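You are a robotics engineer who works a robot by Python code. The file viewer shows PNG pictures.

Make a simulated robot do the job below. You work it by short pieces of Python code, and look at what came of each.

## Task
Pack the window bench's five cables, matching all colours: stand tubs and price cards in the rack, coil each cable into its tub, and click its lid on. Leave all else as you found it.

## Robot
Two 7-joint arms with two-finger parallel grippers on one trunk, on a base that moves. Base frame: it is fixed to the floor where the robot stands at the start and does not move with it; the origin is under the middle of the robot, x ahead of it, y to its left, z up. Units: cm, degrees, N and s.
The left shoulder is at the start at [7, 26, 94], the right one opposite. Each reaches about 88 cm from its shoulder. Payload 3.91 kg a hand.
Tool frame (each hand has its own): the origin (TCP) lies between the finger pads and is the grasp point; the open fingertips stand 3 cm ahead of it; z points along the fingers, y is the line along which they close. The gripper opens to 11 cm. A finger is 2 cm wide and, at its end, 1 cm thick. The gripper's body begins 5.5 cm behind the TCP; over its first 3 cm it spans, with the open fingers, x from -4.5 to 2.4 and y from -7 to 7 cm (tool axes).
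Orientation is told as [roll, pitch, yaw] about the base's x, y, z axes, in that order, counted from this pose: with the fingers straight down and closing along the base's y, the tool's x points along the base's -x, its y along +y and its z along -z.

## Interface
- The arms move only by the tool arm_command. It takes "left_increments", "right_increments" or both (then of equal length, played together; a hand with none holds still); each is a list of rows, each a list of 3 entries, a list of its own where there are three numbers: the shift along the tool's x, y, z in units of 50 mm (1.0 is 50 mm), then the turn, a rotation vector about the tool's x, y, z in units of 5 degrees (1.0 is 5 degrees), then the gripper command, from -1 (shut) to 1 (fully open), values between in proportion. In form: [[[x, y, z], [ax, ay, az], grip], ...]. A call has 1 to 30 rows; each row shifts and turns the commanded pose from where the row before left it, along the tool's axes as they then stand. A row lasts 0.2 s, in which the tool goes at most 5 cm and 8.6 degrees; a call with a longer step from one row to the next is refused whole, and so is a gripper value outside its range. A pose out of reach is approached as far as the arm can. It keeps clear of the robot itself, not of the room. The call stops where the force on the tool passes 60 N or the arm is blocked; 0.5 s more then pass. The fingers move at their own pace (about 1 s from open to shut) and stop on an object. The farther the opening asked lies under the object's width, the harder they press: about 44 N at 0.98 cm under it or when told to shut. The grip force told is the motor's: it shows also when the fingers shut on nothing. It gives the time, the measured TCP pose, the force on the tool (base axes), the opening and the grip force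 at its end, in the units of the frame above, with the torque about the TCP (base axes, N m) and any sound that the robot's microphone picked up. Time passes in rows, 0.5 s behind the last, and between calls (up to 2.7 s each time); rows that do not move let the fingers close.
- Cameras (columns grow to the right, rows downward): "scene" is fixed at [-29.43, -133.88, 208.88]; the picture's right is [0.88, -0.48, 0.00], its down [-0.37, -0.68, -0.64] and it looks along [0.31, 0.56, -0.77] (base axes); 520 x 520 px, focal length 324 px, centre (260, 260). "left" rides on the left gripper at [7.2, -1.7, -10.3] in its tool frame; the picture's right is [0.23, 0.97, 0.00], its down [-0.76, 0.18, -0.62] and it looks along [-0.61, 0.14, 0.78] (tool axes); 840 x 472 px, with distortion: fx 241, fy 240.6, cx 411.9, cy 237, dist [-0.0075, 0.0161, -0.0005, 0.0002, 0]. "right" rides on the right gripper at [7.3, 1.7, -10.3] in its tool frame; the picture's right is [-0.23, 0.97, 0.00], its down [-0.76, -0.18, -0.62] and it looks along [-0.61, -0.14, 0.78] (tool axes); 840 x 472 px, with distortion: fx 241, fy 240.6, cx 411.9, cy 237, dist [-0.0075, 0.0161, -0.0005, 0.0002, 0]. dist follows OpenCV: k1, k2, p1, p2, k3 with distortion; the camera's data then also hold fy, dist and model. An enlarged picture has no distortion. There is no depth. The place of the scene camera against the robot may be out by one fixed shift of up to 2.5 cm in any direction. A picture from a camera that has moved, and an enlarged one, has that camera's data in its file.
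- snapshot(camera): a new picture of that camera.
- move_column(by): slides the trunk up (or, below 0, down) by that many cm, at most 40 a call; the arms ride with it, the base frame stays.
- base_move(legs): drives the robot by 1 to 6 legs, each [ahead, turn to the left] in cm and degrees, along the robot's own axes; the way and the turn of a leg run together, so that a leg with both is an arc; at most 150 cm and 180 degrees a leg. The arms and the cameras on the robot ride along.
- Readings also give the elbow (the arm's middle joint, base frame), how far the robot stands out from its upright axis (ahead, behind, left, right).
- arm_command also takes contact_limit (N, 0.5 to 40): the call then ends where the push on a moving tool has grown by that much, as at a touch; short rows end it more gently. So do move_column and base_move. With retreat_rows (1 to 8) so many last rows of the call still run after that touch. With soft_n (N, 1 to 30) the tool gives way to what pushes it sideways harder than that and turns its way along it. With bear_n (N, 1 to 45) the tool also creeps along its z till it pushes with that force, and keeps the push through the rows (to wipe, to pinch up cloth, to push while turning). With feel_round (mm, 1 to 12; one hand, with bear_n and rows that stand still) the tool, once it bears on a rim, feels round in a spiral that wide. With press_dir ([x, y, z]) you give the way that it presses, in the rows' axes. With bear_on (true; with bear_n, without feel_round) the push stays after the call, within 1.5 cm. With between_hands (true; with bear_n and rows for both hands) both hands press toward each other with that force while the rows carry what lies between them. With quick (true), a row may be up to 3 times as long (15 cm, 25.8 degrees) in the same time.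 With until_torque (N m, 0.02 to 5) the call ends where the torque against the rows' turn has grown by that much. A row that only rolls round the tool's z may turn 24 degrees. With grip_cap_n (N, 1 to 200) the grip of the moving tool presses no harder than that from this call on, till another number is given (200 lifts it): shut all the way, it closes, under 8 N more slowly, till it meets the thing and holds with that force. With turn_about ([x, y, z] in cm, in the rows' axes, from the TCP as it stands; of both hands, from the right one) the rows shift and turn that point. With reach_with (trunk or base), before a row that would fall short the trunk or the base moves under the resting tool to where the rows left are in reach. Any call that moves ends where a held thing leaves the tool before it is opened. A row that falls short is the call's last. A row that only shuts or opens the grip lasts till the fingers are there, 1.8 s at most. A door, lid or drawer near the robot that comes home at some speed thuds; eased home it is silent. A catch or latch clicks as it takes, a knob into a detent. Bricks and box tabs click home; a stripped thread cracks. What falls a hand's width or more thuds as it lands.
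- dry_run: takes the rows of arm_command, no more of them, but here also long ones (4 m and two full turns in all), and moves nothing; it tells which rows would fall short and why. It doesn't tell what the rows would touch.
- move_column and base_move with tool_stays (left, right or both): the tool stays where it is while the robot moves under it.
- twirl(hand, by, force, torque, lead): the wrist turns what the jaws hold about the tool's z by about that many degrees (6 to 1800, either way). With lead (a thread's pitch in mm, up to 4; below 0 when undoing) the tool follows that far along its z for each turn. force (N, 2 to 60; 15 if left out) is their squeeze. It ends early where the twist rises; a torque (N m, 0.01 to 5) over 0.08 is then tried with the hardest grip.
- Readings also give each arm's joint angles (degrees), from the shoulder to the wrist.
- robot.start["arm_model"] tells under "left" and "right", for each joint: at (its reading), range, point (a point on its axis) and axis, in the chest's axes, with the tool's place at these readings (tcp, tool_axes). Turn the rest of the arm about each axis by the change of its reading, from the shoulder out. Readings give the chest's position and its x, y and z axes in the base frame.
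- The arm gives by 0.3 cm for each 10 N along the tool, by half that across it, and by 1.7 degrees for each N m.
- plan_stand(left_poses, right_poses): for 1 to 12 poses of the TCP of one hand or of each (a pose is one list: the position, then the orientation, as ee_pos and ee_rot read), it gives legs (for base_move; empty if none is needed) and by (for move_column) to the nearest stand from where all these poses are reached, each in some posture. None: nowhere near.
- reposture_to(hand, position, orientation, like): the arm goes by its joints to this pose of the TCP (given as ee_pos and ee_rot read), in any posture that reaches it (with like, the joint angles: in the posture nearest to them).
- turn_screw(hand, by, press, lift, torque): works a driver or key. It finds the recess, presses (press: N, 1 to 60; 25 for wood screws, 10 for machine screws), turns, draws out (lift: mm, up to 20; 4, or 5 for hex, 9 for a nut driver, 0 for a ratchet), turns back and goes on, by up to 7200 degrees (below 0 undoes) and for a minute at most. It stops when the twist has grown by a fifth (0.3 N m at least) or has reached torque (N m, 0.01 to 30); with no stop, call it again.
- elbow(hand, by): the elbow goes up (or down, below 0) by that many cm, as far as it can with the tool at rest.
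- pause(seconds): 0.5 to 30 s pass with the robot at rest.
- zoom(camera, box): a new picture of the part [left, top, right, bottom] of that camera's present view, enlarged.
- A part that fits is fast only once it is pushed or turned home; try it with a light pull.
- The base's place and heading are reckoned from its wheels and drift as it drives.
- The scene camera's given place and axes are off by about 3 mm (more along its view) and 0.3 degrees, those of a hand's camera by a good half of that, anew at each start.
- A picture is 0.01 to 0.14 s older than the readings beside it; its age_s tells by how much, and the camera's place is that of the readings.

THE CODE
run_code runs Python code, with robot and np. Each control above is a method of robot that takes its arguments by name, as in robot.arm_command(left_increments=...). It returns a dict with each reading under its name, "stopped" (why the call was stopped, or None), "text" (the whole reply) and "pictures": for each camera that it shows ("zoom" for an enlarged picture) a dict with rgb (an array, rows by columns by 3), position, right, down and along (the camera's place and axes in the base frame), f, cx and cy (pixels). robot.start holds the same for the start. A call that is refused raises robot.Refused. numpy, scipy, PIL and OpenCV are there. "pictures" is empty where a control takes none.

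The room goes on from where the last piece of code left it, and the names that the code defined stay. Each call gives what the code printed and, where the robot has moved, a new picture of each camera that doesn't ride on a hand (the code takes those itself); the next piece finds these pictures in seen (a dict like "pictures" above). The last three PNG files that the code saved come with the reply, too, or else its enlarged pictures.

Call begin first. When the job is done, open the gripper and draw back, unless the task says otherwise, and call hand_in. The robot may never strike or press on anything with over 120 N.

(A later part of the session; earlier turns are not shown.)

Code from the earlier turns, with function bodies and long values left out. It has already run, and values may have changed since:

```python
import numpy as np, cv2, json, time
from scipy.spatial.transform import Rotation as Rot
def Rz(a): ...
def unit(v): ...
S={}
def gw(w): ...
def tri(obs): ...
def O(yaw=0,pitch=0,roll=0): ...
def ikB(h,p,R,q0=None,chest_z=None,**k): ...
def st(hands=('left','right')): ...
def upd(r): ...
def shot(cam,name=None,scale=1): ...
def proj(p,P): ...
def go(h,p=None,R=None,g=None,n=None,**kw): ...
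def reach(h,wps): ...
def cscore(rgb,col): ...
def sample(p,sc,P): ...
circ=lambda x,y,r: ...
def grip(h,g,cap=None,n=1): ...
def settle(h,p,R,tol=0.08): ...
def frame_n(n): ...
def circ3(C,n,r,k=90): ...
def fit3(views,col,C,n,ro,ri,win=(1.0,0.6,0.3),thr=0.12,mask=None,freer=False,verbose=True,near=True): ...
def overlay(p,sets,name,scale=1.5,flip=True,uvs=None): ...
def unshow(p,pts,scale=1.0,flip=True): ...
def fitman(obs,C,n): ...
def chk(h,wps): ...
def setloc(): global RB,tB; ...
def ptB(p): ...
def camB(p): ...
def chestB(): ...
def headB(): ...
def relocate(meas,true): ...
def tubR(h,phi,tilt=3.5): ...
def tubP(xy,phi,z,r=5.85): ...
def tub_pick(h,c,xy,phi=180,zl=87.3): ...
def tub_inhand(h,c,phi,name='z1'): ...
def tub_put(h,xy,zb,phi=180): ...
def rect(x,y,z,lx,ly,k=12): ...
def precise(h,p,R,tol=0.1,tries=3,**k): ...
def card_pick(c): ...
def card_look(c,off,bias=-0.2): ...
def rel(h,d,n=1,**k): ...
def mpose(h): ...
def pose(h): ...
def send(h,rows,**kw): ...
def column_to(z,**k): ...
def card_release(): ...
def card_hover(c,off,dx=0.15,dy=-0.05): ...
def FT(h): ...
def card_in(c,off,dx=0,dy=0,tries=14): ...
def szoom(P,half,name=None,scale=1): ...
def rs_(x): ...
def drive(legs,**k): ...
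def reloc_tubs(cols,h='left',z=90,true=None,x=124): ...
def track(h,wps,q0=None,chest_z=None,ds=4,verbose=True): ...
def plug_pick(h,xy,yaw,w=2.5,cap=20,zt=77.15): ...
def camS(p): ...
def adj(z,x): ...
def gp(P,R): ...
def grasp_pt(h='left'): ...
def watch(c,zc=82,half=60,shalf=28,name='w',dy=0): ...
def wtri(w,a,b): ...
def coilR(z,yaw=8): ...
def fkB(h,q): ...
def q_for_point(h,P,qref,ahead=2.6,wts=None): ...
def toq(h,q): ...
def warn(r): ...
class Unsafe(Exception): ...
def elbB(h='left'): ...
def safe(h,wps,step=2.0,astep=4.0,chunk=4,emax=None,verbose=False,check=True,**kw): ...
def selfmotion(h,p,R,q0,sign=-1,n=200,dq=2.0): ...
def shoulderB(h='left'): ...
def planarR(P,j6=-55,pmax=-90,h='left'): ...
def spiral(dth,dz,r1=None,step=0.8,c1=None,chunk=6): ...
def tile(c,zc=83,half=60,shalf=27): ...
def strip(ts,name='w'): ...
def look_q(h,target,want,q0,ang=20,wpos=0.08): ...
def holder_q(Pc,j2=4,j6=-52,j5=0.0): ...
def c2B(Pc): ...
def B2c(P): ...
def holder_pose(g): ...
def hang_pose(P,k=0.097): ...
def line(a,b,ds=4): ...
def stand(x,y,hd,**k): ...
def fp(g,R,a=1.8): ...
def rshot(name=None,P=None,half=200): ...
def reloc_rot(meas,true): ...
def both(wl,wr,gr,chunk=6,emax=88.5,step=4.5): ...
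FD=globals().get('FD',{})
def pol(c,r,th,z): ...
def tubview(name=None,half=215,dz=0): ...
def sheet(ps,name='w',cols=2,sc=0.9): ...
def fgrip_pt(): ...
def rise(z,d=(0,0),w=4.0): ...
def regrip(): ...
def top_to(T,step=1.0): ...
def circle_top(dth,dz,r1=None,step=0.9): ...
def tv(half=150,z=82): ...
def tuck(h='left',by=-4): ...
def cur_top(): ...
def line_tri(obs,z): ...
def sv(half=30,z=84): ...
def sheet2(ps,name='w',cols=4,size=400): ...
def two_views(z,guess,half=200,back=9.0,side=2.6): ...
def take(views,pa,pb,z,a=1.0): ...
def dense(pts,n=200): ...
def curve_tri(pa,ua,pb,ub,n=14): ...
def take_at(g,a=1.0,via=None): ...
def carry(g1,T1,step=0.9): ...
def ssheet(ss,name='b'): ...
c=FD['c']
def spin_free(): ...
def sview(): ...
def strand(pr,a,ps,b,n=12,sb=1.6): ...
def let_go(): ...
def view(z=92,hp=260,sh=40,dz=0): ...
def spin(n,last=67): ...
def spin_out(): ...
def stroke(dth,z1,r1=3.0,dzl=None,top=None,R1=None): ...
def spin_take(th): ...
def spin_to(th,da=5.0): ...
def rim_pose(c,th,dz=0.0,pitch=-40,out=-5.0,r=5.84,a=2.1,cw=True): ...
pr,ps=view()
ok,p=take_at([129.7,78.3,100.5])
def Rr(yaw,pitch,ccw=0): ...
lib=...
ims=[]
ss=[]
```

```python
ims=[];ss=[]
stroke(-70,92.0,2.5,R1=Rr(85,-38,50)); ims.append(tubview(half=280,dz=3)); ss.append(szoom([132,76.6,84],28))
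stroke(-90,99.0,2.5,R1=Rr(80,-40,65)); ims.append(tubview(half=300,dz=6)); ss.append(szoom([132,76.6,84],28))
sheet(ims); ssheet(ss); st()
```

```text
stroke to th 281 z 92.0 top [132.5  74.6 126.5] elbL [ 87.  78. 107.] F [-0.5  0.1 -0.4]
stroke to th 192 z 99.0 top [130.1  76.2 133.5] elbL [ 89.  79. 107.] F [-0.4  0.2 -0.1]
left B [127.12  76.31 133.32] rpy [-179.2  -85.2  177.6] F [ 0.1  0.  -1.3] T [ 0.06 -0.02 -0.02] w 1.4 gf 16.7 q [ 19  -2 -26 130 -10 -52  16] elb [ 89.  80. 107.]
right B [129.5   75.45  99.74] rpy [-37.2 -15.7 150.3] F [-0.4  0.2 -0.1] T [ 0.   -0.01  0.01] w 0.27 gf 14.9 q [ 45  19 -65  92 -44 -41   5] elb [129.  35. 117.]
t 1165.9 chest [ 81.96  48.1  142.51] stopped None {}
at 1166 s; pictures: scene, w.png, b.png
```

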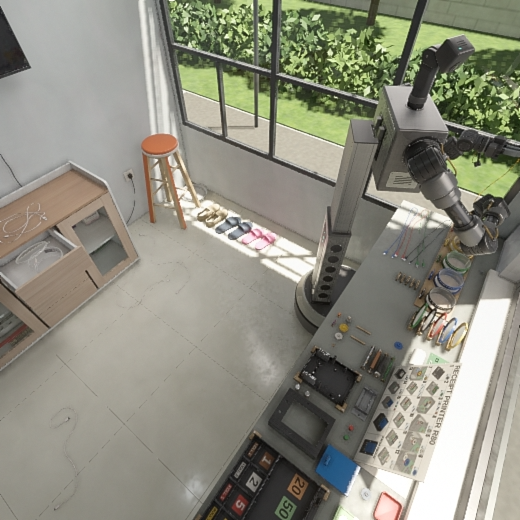

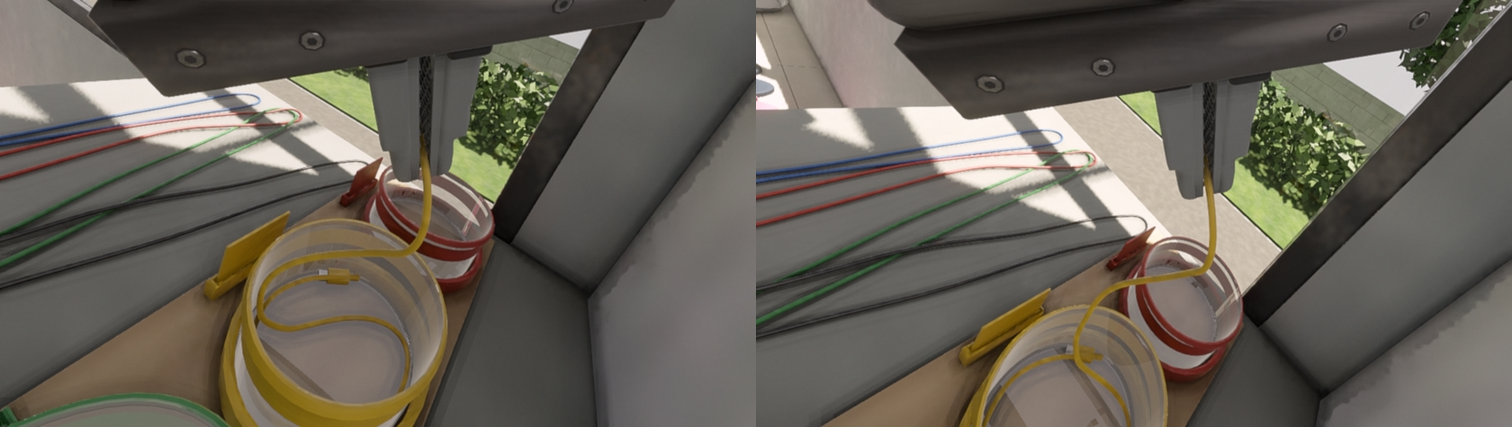

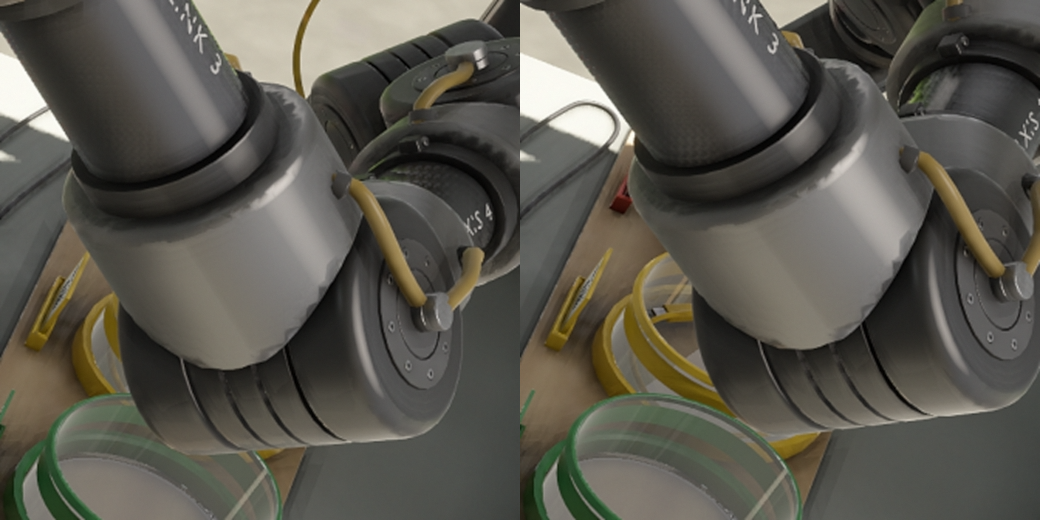

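```python
FD['R']=RF=O(58,-55)
stroke(0,104.0,1.0,R1=RF,top=c)
tuck('right',-4)
let_go()
safe('right',[([120,62.5,97],O(46,-42),gw(8))],step=2.5,astep=5,chunk=5)
for T in ([132,76.6,150],[132,76.6,160],[132,76.6,171]):
    top_to(T,step=1.5); print(elbB().round(1),np.round(S['left_joint angles']))
upd(robot.pause(seconds=3)); pr,ps=view(z=98,hp=300,sh=55,dz=6)
```

```text
stroke to th 192 z 104.0 top [132.1  76.6 138.5] elbL [ 93.  81. 110.] F [-0.8 -0.4 -0.2]
  tuck right [119.   32.2 109.1] -> [112.5  34.6 106.6] [ 16   4 -38 103  -1 -59  16]
[ 98.5  83.1 113.9] [ 37.  -4. -23. 130. -12. -52.  24.]
[103.7  84.8 120. ] [ 49.  -6. -21. 127. -13. -52.  29.]
[108.   85.9 128.2] [ 63.  -9. -17. 120. -14. -52.  32.]
at 1194 s; pictures: scene, a.png, c.png
```

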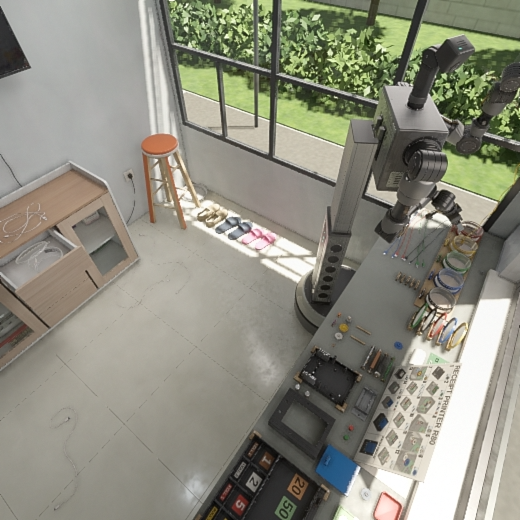

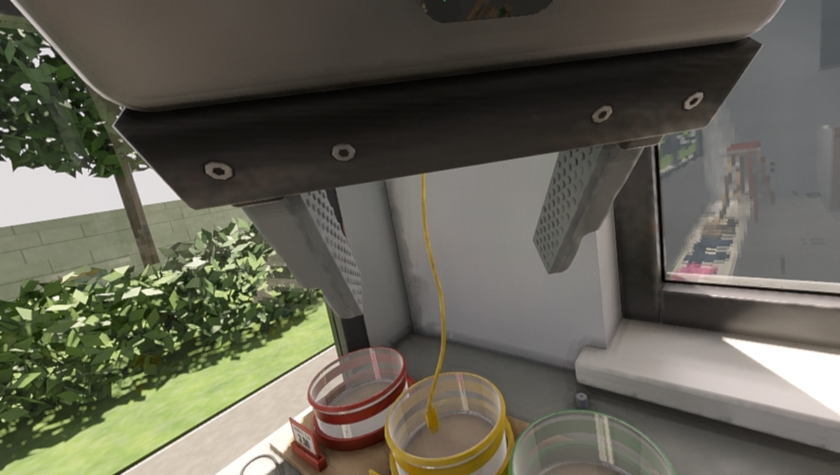

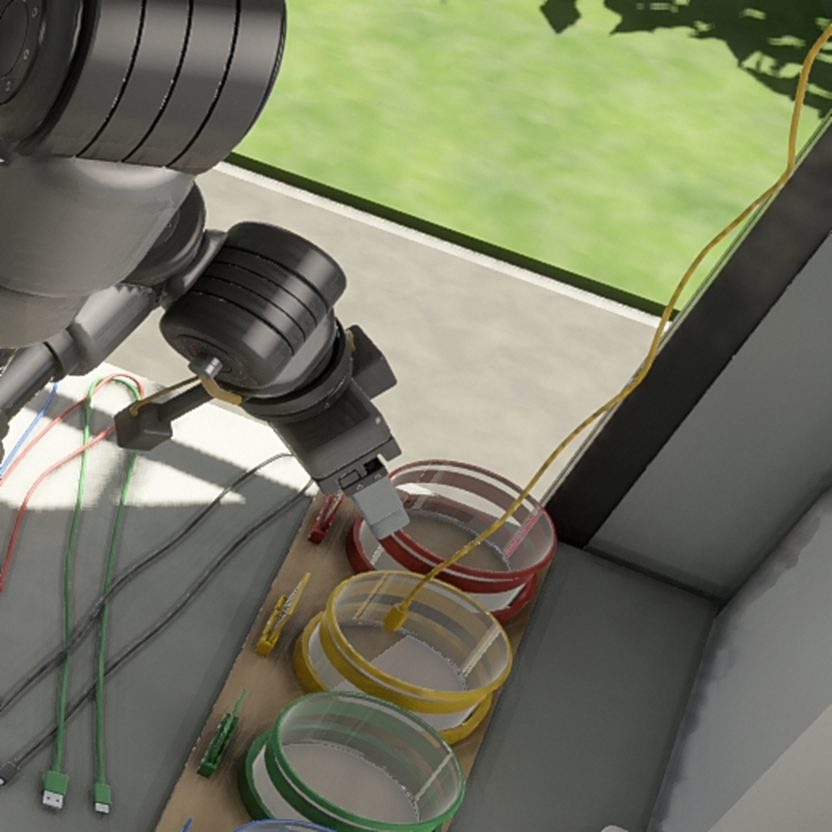

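```python
safe('right',[([116,58,118],O(48,-62),gw(11))],step=2.5,astep=5,chunk=4,verbose=True)
upd(robot.pause(seconds=2))
pr=shot('right','a',1.6); ps=szoom([132,76.6,112],65,'c',1.6)
```

```text
Traceback (most recent call last):
  File "code174", line 1, in <module>
    safe('right',[([116,58,118],O(48,-62),gw(11))],step=2.5,astep=5,chunk=4,verbose=True)
    ~~~~^^^^^^^^^^^^^^^^^^^^^^^^^^^^^^^^^^^^^^^^^^^^^^^^^^^^^^^^^^^^^^^^^^^^^^^^^^^^^^^^^
Short: right: right hand would fall short: row 1, 2, 3, 4 (row 1: the arm would meet the robot's body; short by 2.4 cm and 3.0 degrees; another posture of the arm reaches the last pose; with reach_with the robot looks for a place from which the rows are in reach)
at 1194 s; pictures: scene
```

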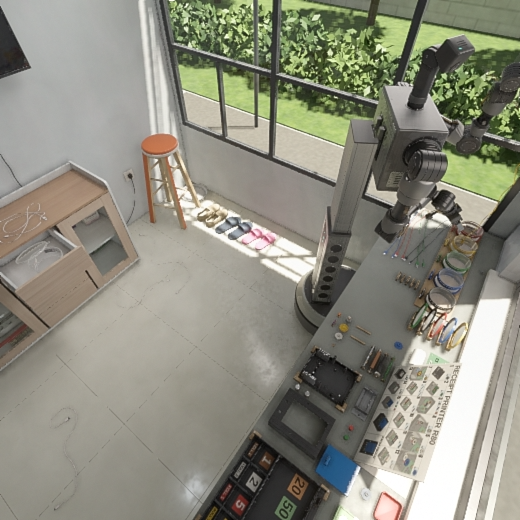

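```python
st('right')
cv=strand(pr,[(430,405),(436,378),(443,340),(441,300),(432,260),(425,220),(423,175)],ps,[(405,602),(425,577),(465,550),(505,518),(545,465),(580,428),(620,395),(647,365),(665,320),(695,262),(740,220),(785,180),(795,130),(810,65),(830,35)],n=14)
```

```text
right B [120.12  62.5  101.92] rpy [  0.1 -42.   46.2] F [ 0.7 -0.2 -0.3] T [-0.01  0.05  0.02] w 8.01 gf 0.1 q [ -4  -7 -47 124  84 -64 -64] elb [ 97.  35. 105.]
t 1193.9 chest [ 82.19  47.97 142.42] stopped None {}
[[130.   76.3  81.8   0.1   0.    2.1 187.9]
 [129.9  75.2  84.2   0.1   2.6   2.6 212.4]
 [129.9  74.3  86.2   0.    4.8   3.1 226.5]
 [130.2  73.8  87.9   0.    6.6   3.4 236.4]
 [130.7  73.7  89.4   0.    8.2   3.2 245.2]
 [131.3  73.9  90.8   0.1   9.7   2.8 254.2]
 [131.6  74.1  92.3   0.   11.3   2.6 259.7]
 [131.8  74.3  93.9   0.   12.9   2.3 263.1]
 [131.8  74.4  95.5   0.1  14.5   2.2 262.3]
 [131.8  74.6  97.1   0.   16.2   2.  263.4]
 [131.9  74.6  98.7   0.1  17.8   2.  265.2]
 [132.2  74.8 100.3   0.   19.3   1.8 273.5]
 [132.5  74.8 101.8   0.   20.9   1.8 284.8]
 [132.9  74.8 103.4   0.   22.5   2.  295.3]]
at 1194 s; pictures: none, as the robot has not moved
```

```python
tuck('right',2)
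ok,p=take_at([133.0,74.9,104.5]); ims=[p]; ss=[]
if ok:
    carry(pol(c,3.8,280,103.5),pol(c,2,280,170.0)); upd(robot.pause(seconds=1)); ss.append(szoom([132,76.6,84],28))
    stroke(-110,97.0,3.8); ss.append(szoom([132,76.6,84],28))
    stroke(-110,90.5,3.6); ims.append(tubview(half=260,dz=1)); ss.append(szoom([132,76.6,84],28))
sheet(ims); ssheet(ss)
```

```text
tuck right [ 97.5  34.5 105.1] -> [ 97.6  35.1 104.8] [ -4  -7 -47 124  84 -64 -64]
w 0.2
stroke to th 170 z 97.0 top [130.1  77.  163.5] elbL [105.  86. 122.] F [ 0.8  0.5 -0.1]
stroke to th 60 z 90.5 top [133.1  78.3 157. ] elbL [102.  84. 118.] F [ 0.3 -0.3  0.1]
at 1213 s; pictures: scene, w.png, b.png
```

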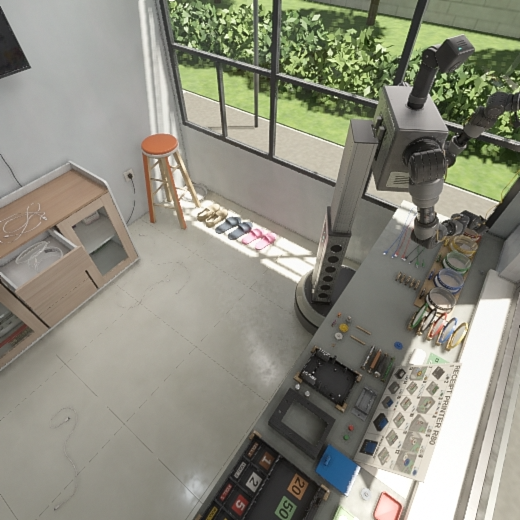

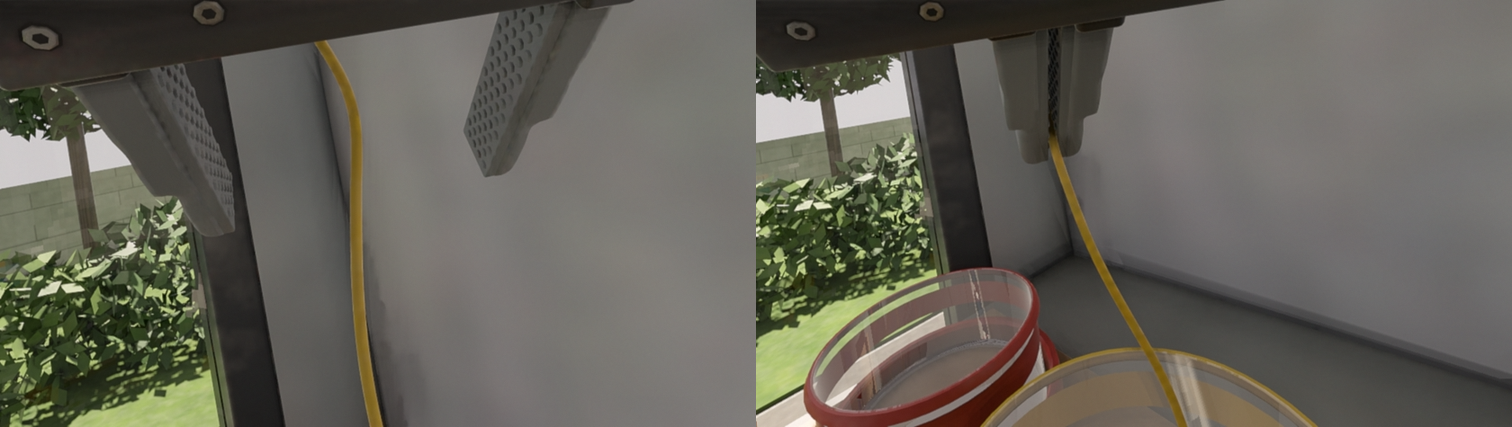

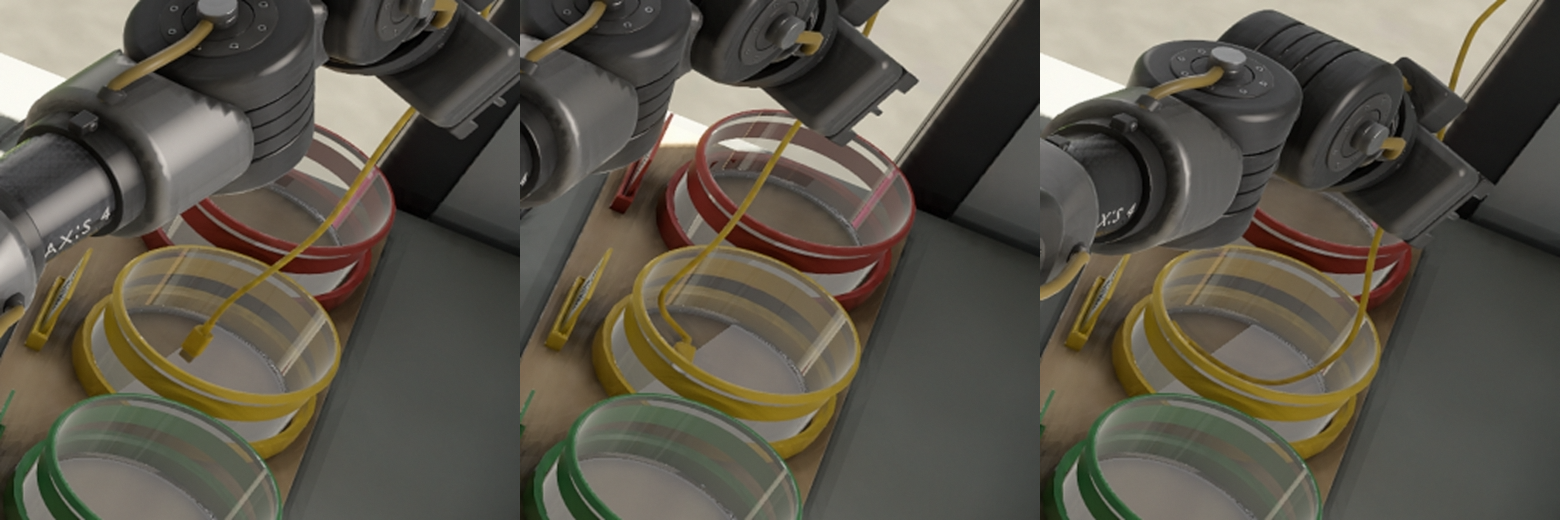

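```python
pr=rshot('a',[132,76.6,77],170); ps=szoom([132,76.6,80],18,'c',1.6)
```

```text
at 1213 s; pictures: a.png, c.png
```

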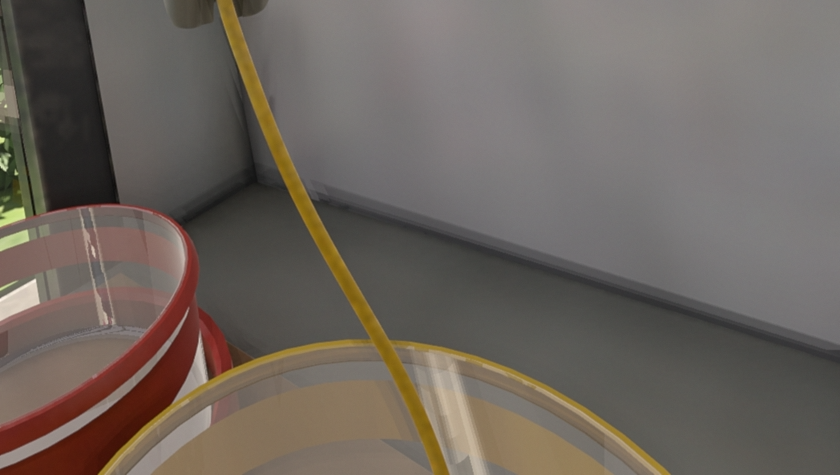

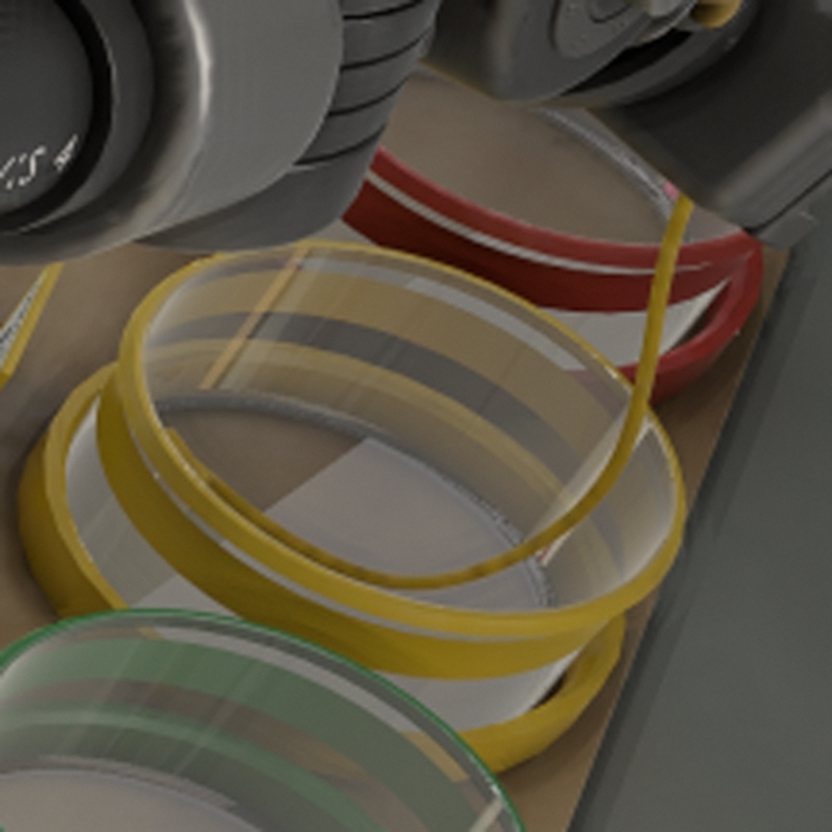

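```python
ss=[szoom([133,78,112],60)]
T=FD['top'].copy(); g=fgrip_pt(); T[:2]=g[:2]
for i in range(14):
    T=T+[0,0,0.4]; top_to(T,step=0.4); upd(robot.pause(seconds=0.5)); F=FT('right')[0]; print(T[2].round(1),F.round(1),FT('left')[0].round(1))
    if F[2]>5: break
ss.append(szoom([133,78,112],60)); upd(robot.pause(seconds=5)); print(FT('right')[0])
top_to(T-[0,0,3.0],step=0.5); upd(robot.pause(seconds=2)); ss.append(szoom([133,78,112],60)); ssheet(ss); st()
```

```text
157.4 [ 0.1  0.  -0.2] [ 0.4  0.3 -1.2]
157.8 [ 0.3 -0.3  0. ] [-0.8 -0.4  0.4]
158.2 [ 0.6 -0.4  0. ] [-0.3 -0.1 -0.5]
158.6 [-0.5  0.3  0. ] [ 0.4 -0.2 -0.3]
159.0 [-0.1 -0.7  1.1] [-0.4 -0.1 -1.3]
159.4 [-0.6  0.3  3.8] [-0.2  0.4 -3.8]
159.8 [-0.7  0.4  7.2] [ 0.6 -0.6 -6.4]
[0.09 0.4  7.5 ]
left B [129.32  79.77 155.79] rpy [-179.9  -64.6  179.6] F [-0.   0.9 -0.6] T [-0.03  0.05 -0.04] w 1.4 gf 16.6 q [ 46  -6 -19 124 -12 -52  24] elb [102.  85. 119.]
right B [133.48  79.02  91.09] rpy [ -0.  -55.1  58. ] F [ 0.  -0.2  0.5] T [-0.   -0.01  0.  ] w 0.2 gf 25.2 q [ 18   0 -39  71   2 -32  14] elb [112.  39. 107.]
t 1230.5 chest [ 82.08  48.03 142.42] stopped None {}
at 1231 s; pictures: scene, b.png
```

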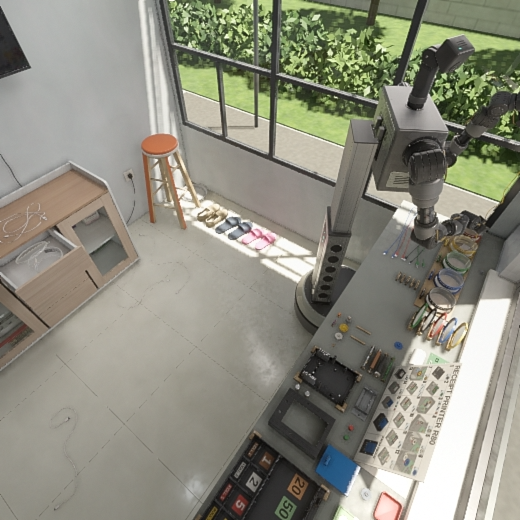

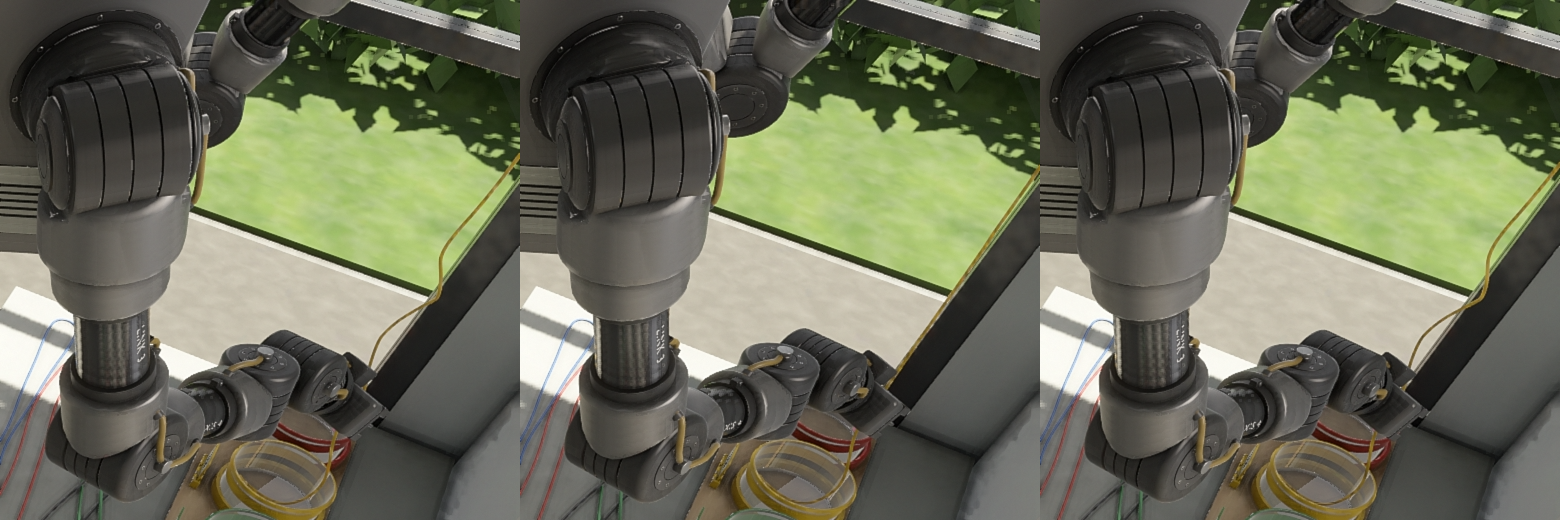

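```python
stroke(0,104.5,0.5,dzl=-12.0,top=c)
stroke(0,104.5,0.5,dzl=1.0,top=c,R1=Rr(90,-45,50))
upd(robot.pause(seconds=3))
pr=rshot('a',[132,76.6,88],330); ps=szoom([132,76.6,88],30,'c',1.6); st()
```

```text
stroke to th 59 z 104.5 top [132.1  76.6 168.8] elbL [108.  85. 126.] F [-0.7 -0.2 -0.5]
stroke to th 61 z 104.5 top [132.1  76.6 167.8] elbL [107.  85. 126.] F [-0.4 -0.3  0.3]
left B [126.86  76.98 166.32] rpy [179.9 -55.4 175.1] F [-0.4 -0.7  0.3] T [-0.01 -0.02  0.  ] w 1.4 gf 16.5 q [ 59  -8 -18 123 -16 -52  32] elb [107.  86. 126.]
right B [132.32  76.34 105.22] rpy [-37.5 -27.1 149.4] F [0.5 0.4 0.3] T [0.   0.01 0.04] w 0.2 gf 25.5 q [ 39  13 -38  88 -63 -37   2] elb [126.  37. 115.]
t 1244.5 chest [ 82.    48.06 142.51] stopped None {}
at 1245 s; pictures: scene, a.png, c.png
```

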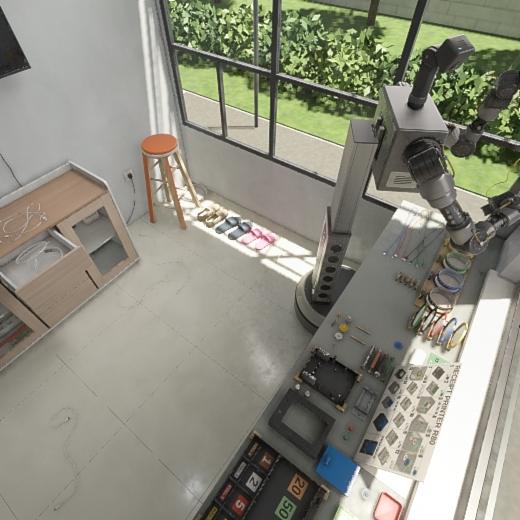

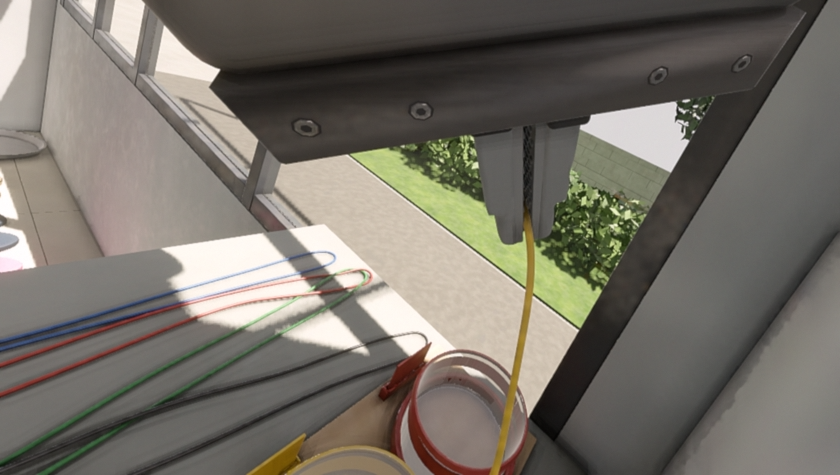

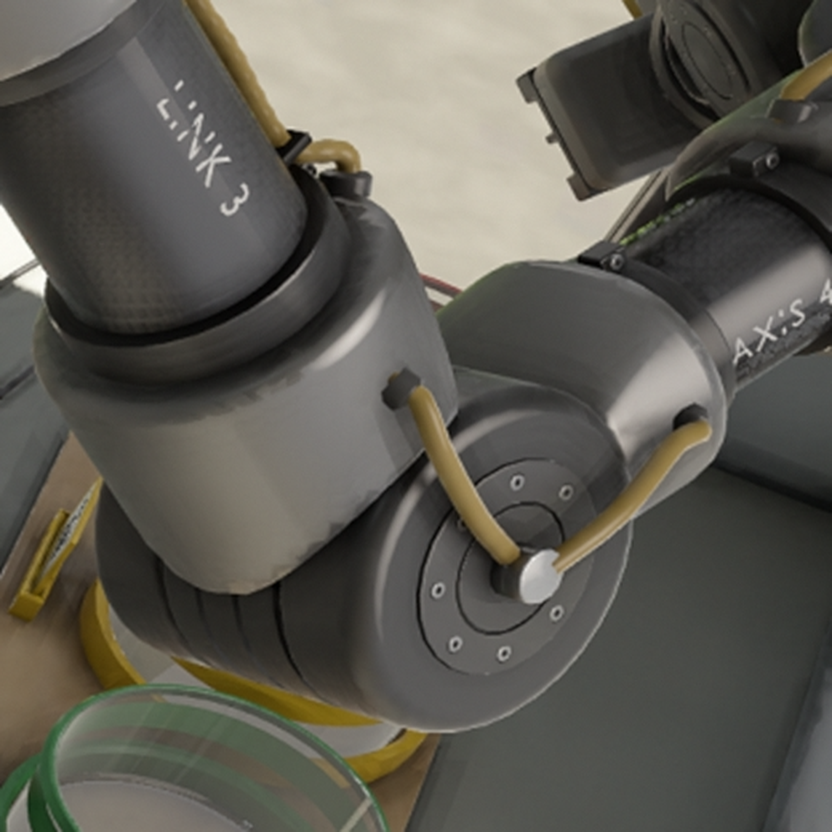

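```python
ims=[];ss=[]
stroke(0,103.5,4.3)
stroke(-75,99.0,4.0,R1=Rr(68,-48,20)); ims.append(tubview(half=330,dz=3)); ss.append(szoom([132,76.6,82],24))
stroke(-75,93.0,3.8,R1=Rr(45,-48,-10)); ims.append(tubview(half=300,dz=1)); ss.append(szoom([132,76.6,82],24))
stroke(-60,88.5,3.6,R1=Rr(35,-42,-45)); ims.append(tubview(half=260,dz=1)); ss.append(szoom([132,76.6,82],24))
sheet(ims); ssheet(ss)
```

```text
stroke to th 62 z 103.5 top [133.   78.4 166.8] elbL [107.  86. 125.] F [-0.1  0.3  0.2]
stroke to th 347 z 99.0 top [134.   76.2 162.3] elbL [106.  84. 123.] F [-0.2  0.3 -0.4]
stroke to th 272 z 93.0 top [132.2  74.6 156.3] elbL [103.  84. 118.] F [ 0.3 -0.7  0.3]
stroke to th 212 z 88.5 top [130.4  75.5 151.8] elbL [ 99.  83. 114.] F [ 0.7 -0.4  0.1]
at 1263 s; pictures: scene, w.png, b.png
```

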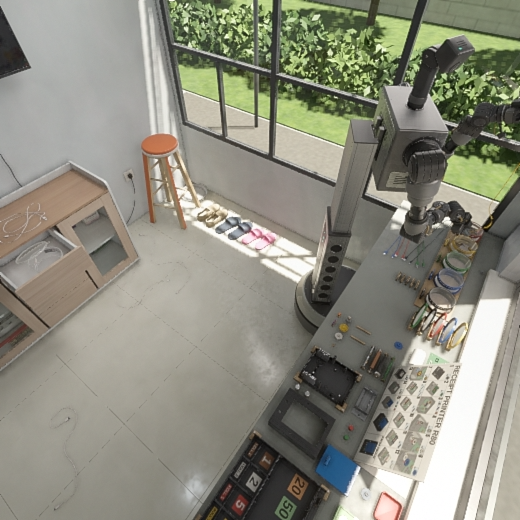

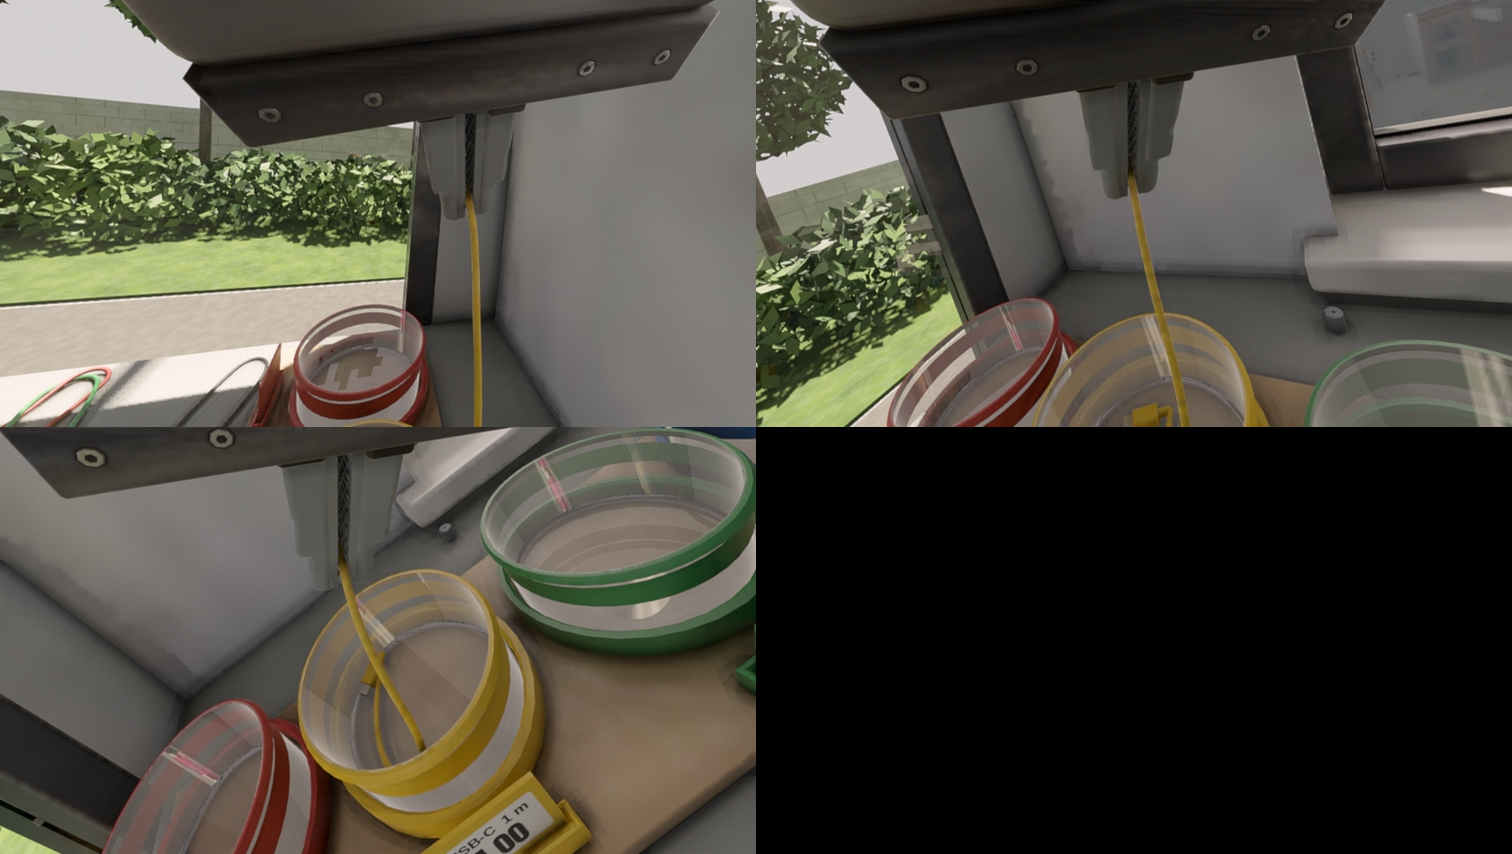

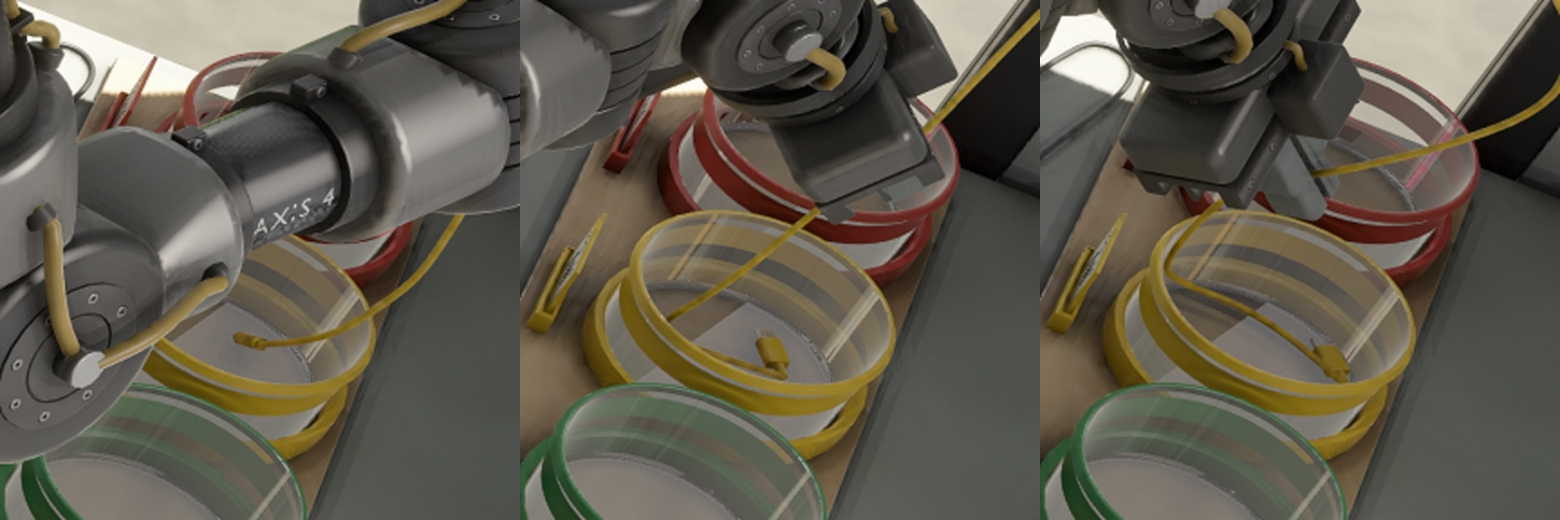

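```python
stroke(0,104.0,0.5,R1=RF,top=c,dzl=-17.0)
let_go()
safe('right',[([120,62.5,96],O(50,-48),gw(8))],step=2.5,astep=5,chunk=5)
for T in ([132,76.6,174],[132,76.6,180]):
    top_to(T,step=1.0); print(elbB().round(1),np.round(S['left_joint angles']))
st('right')
for yaw,pit in ((50,-75),(50,-85)):
    for roll in (0,165,-165):
        R=Rr(yaw,pit,roll); q,ep,er,pts=ikB('right',fp([132,76.6,87.5],R,2.4),R,q0=[15,5,-35,70,0,-10,np.clip(roll,-150,150)]); print(yaw,pit,roll,q.round(0),round(ep,1),round(er,1),pts[3].round(0),pts[5].round(0))
q0=np.array(S['right_joint angles']); q1=q0.copy(); q1[6]+=10
Ra,Rb=fkB('right',q0)[1],fkB('right',q1)[1]; print('J7 +10 ->',np.degrees(Rot.from_matrix(Ra.T@Rb).as_rotvec()))
upd(robot.pause(seconds=3)); pr=rshot('a',[132,76.6,88],120); ps=szoom([132,76.6,88],24,'c',1.6)
```

```text
stroke to th 212 z 104.0 top [132.1  76.6 168.8] elbL [107.  86. 127.] F [0.7 0.5 0.3]
[109.3  85.  130.6] [ 67. -10. -16. 118. -13. -53.  31.]
[110.4  87.  136.8] [ 76.  -9. -17. 112. -10. -52.  33.]
right B [119.98  62.49  96.  ] rpy [ -0. -48.  50.] F [-0.4  0.2 -0.3] T [-0.04 -0.    0.02] w 7.98 gf 0.0 q [  5  19 -68 116  50 -57   0] elb [110.  24. 106.]
t 1278.1 chest [ 81.96  48.03 142.37] stopped None {}
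50 -75 0 [ 22.   7. -78.  61.  42. -12.  39.] 0.0 0.0 [115.  35. 107.] [119.  61.  93.]
50 -75 165 [  3.  -7. -11.  64. -14.   8. 172.] 2.1 15.8 [103.  36. 105.] [121.  57.  91.]
50 -75 -165 [  31.    8. -100.   58.   50.  -23. -140.] 0.0 0.0 [119.  37. 110.] [119.  61.  93.]
50 -85 0 [ 18.   0. -69.  47.  44.   9.  37.] 0.0 0.0 [111.  38. 107.] [118.  60.  89.]
50 -85 165 [  9.  -7.  -8.  48. -23.  28. 172.] 2.1 11.9 [106.  38. 106.] [122.  57.  87.]
50 -85 -165 [  24.    1.  -91.   41.   56.   -3. -140.] 0.0 0.0 [113.  39. 108.] [118.  60.  89.]
J7 +10 -> [-0.  0. 10.]
at 1282 s; pictures: scene, a.png, c.png
```

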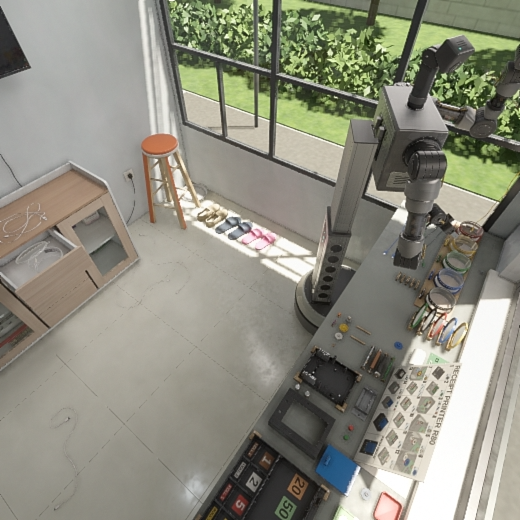

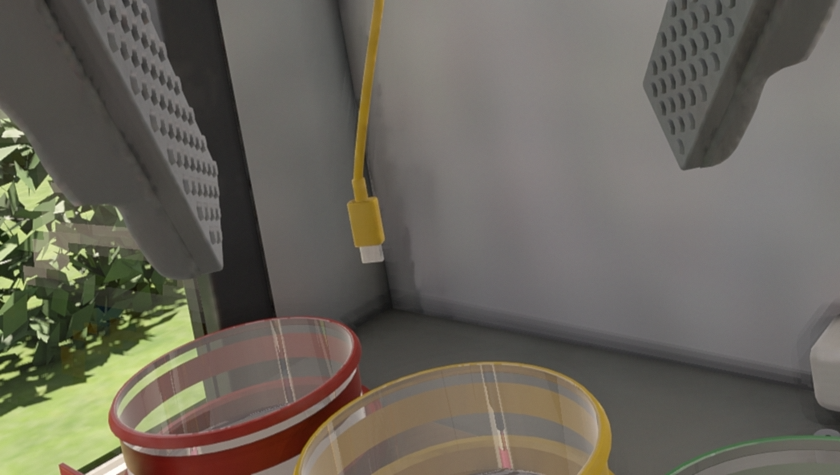

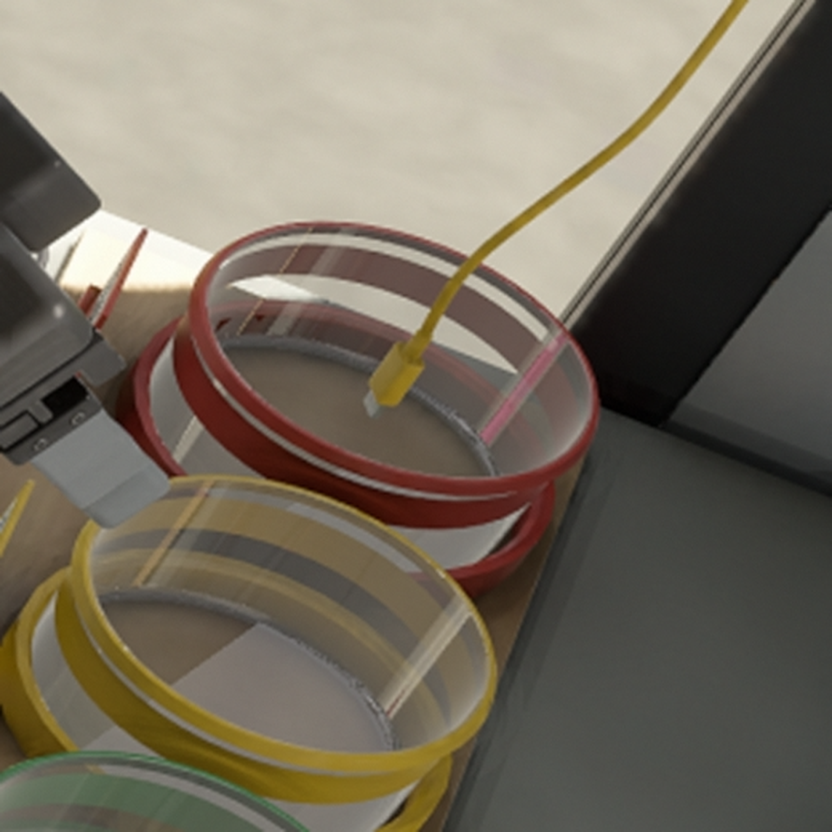

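```python
def tri2(pr,a,ps,b,sb=1.6): return tri([(pr,*unshow(pr,[a])[0]),(ps,*unshow(ps,[b],sb,False)[0])])
lib+='''
def tri2(pr,a,ps,b,sb=1.6): return tri([(pr,*unshow(pr,[a])[0]),(ps,*unshow(ps,[b],sb,False)[0])])
'''
P,e=tri2(pr,(365,221),ps,(397,375)); H,e2=tri2(pr,(359,178),ps,(425,330)); Tp,e3=tri2(pr,(372,262),ps,(370,412)); print(P,e,H,e2,Tp,e3)
RG=O(52,-68); d=unit(np.r_[RG[:2,2],0])
safe('right',[(fp(P-9*d+[0,0,3],RG,2.3),RG,gw(5)),(fp(P-5*d,RG,2.3),RG,gw(4))],step=2,astep=4,chunk=5)
pr2=rshot('a',P,120); print(unshow(pr2,proj(pr2,[P,H])))
ps2=szoom([132,76.6,88],24,'c',1.6); st('right')
```

```text
[130.54  77.36  88.89] [0.25, 0.25] [130.49  77.3   90.62] [0.14, 0.14] [130.54  77.4   87.31] [0.25, 0.25]
[[416.38 236.4 ]
 [401.17 163.22]]
right B [126.14  71.74  89.76] rpy [  0.2 -68.   51.7] F [-0.1  0.5  0. ] T [0. 0. 0.] w 4.06 gf 0.1 q [ 12  12 -67  81  35 -20  23] elb [111.  30. 106.]
t 1284.6 chest [ 81.96  48.06 142.47] stopped None {}
at 1285 s; pictures: scene, a.png, c.png
```

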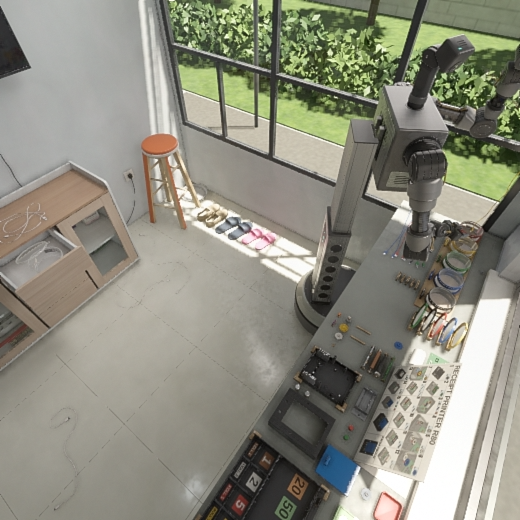

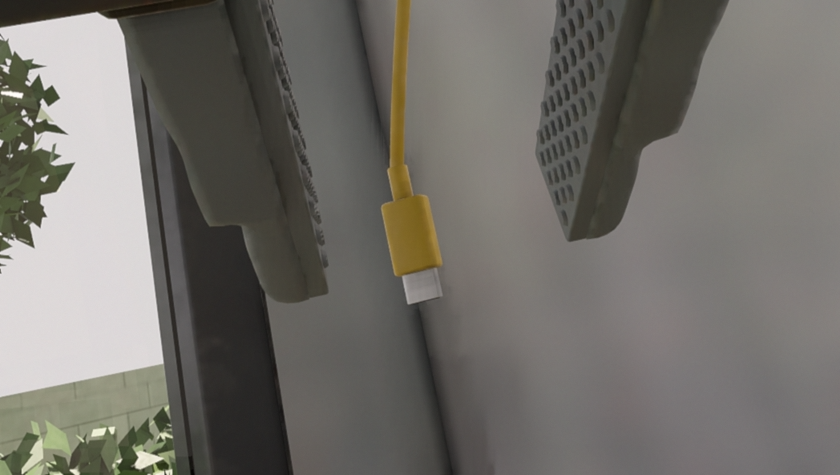

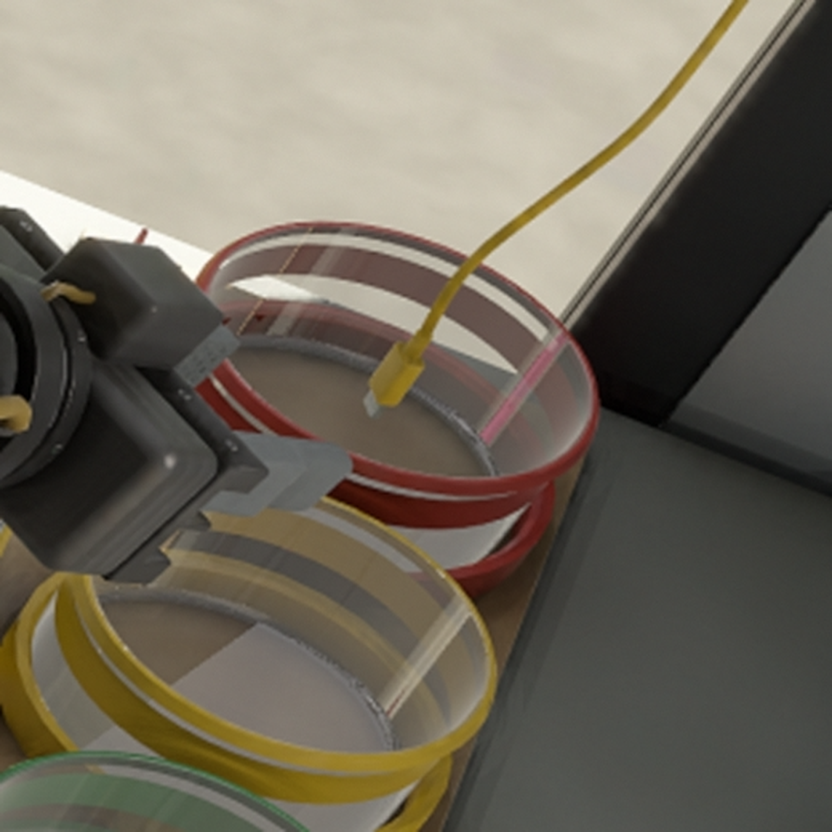

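```python
P2,e=tri([(pr,*unshow(pr,[(365,221)])[0]),(pr2,*unshow(pr2,[(411,235)])[0]),(ps,*unshow(ps,[(397,375)],1.6,False)[0])]); print(P2,e)
go('right',fp(P2+[0,0,-0.1],RG,2.0),RG,g=gw(3.0),step=1.0)
ims=[rshot(None,P2,140)]
grip('right',-1,cap=16,n=3); ims.append(rshot(None,P2,140)); sheet(ims); st('right')
ps2=szoom([132,76.6,88],24,'c',1.6)
```

```text
[130.51  77.38  88.91] [0.21, 0.08, 0.29]
right B [129.37  75.98  89.54] rpy [ -0.2 -68.   52.2] F [-0.   0.1  0. ] T [-0.01  0.02  0.  ] w 1.13 gf 16.0 q [ 18   7 -66  71  30 -20  27] elb [113.  35. 107.]
t 1288.7 chest [ 81.95  48.02 142.38] stopped None {}
at 1289 s; pictures: scene, w.png, c.png
```

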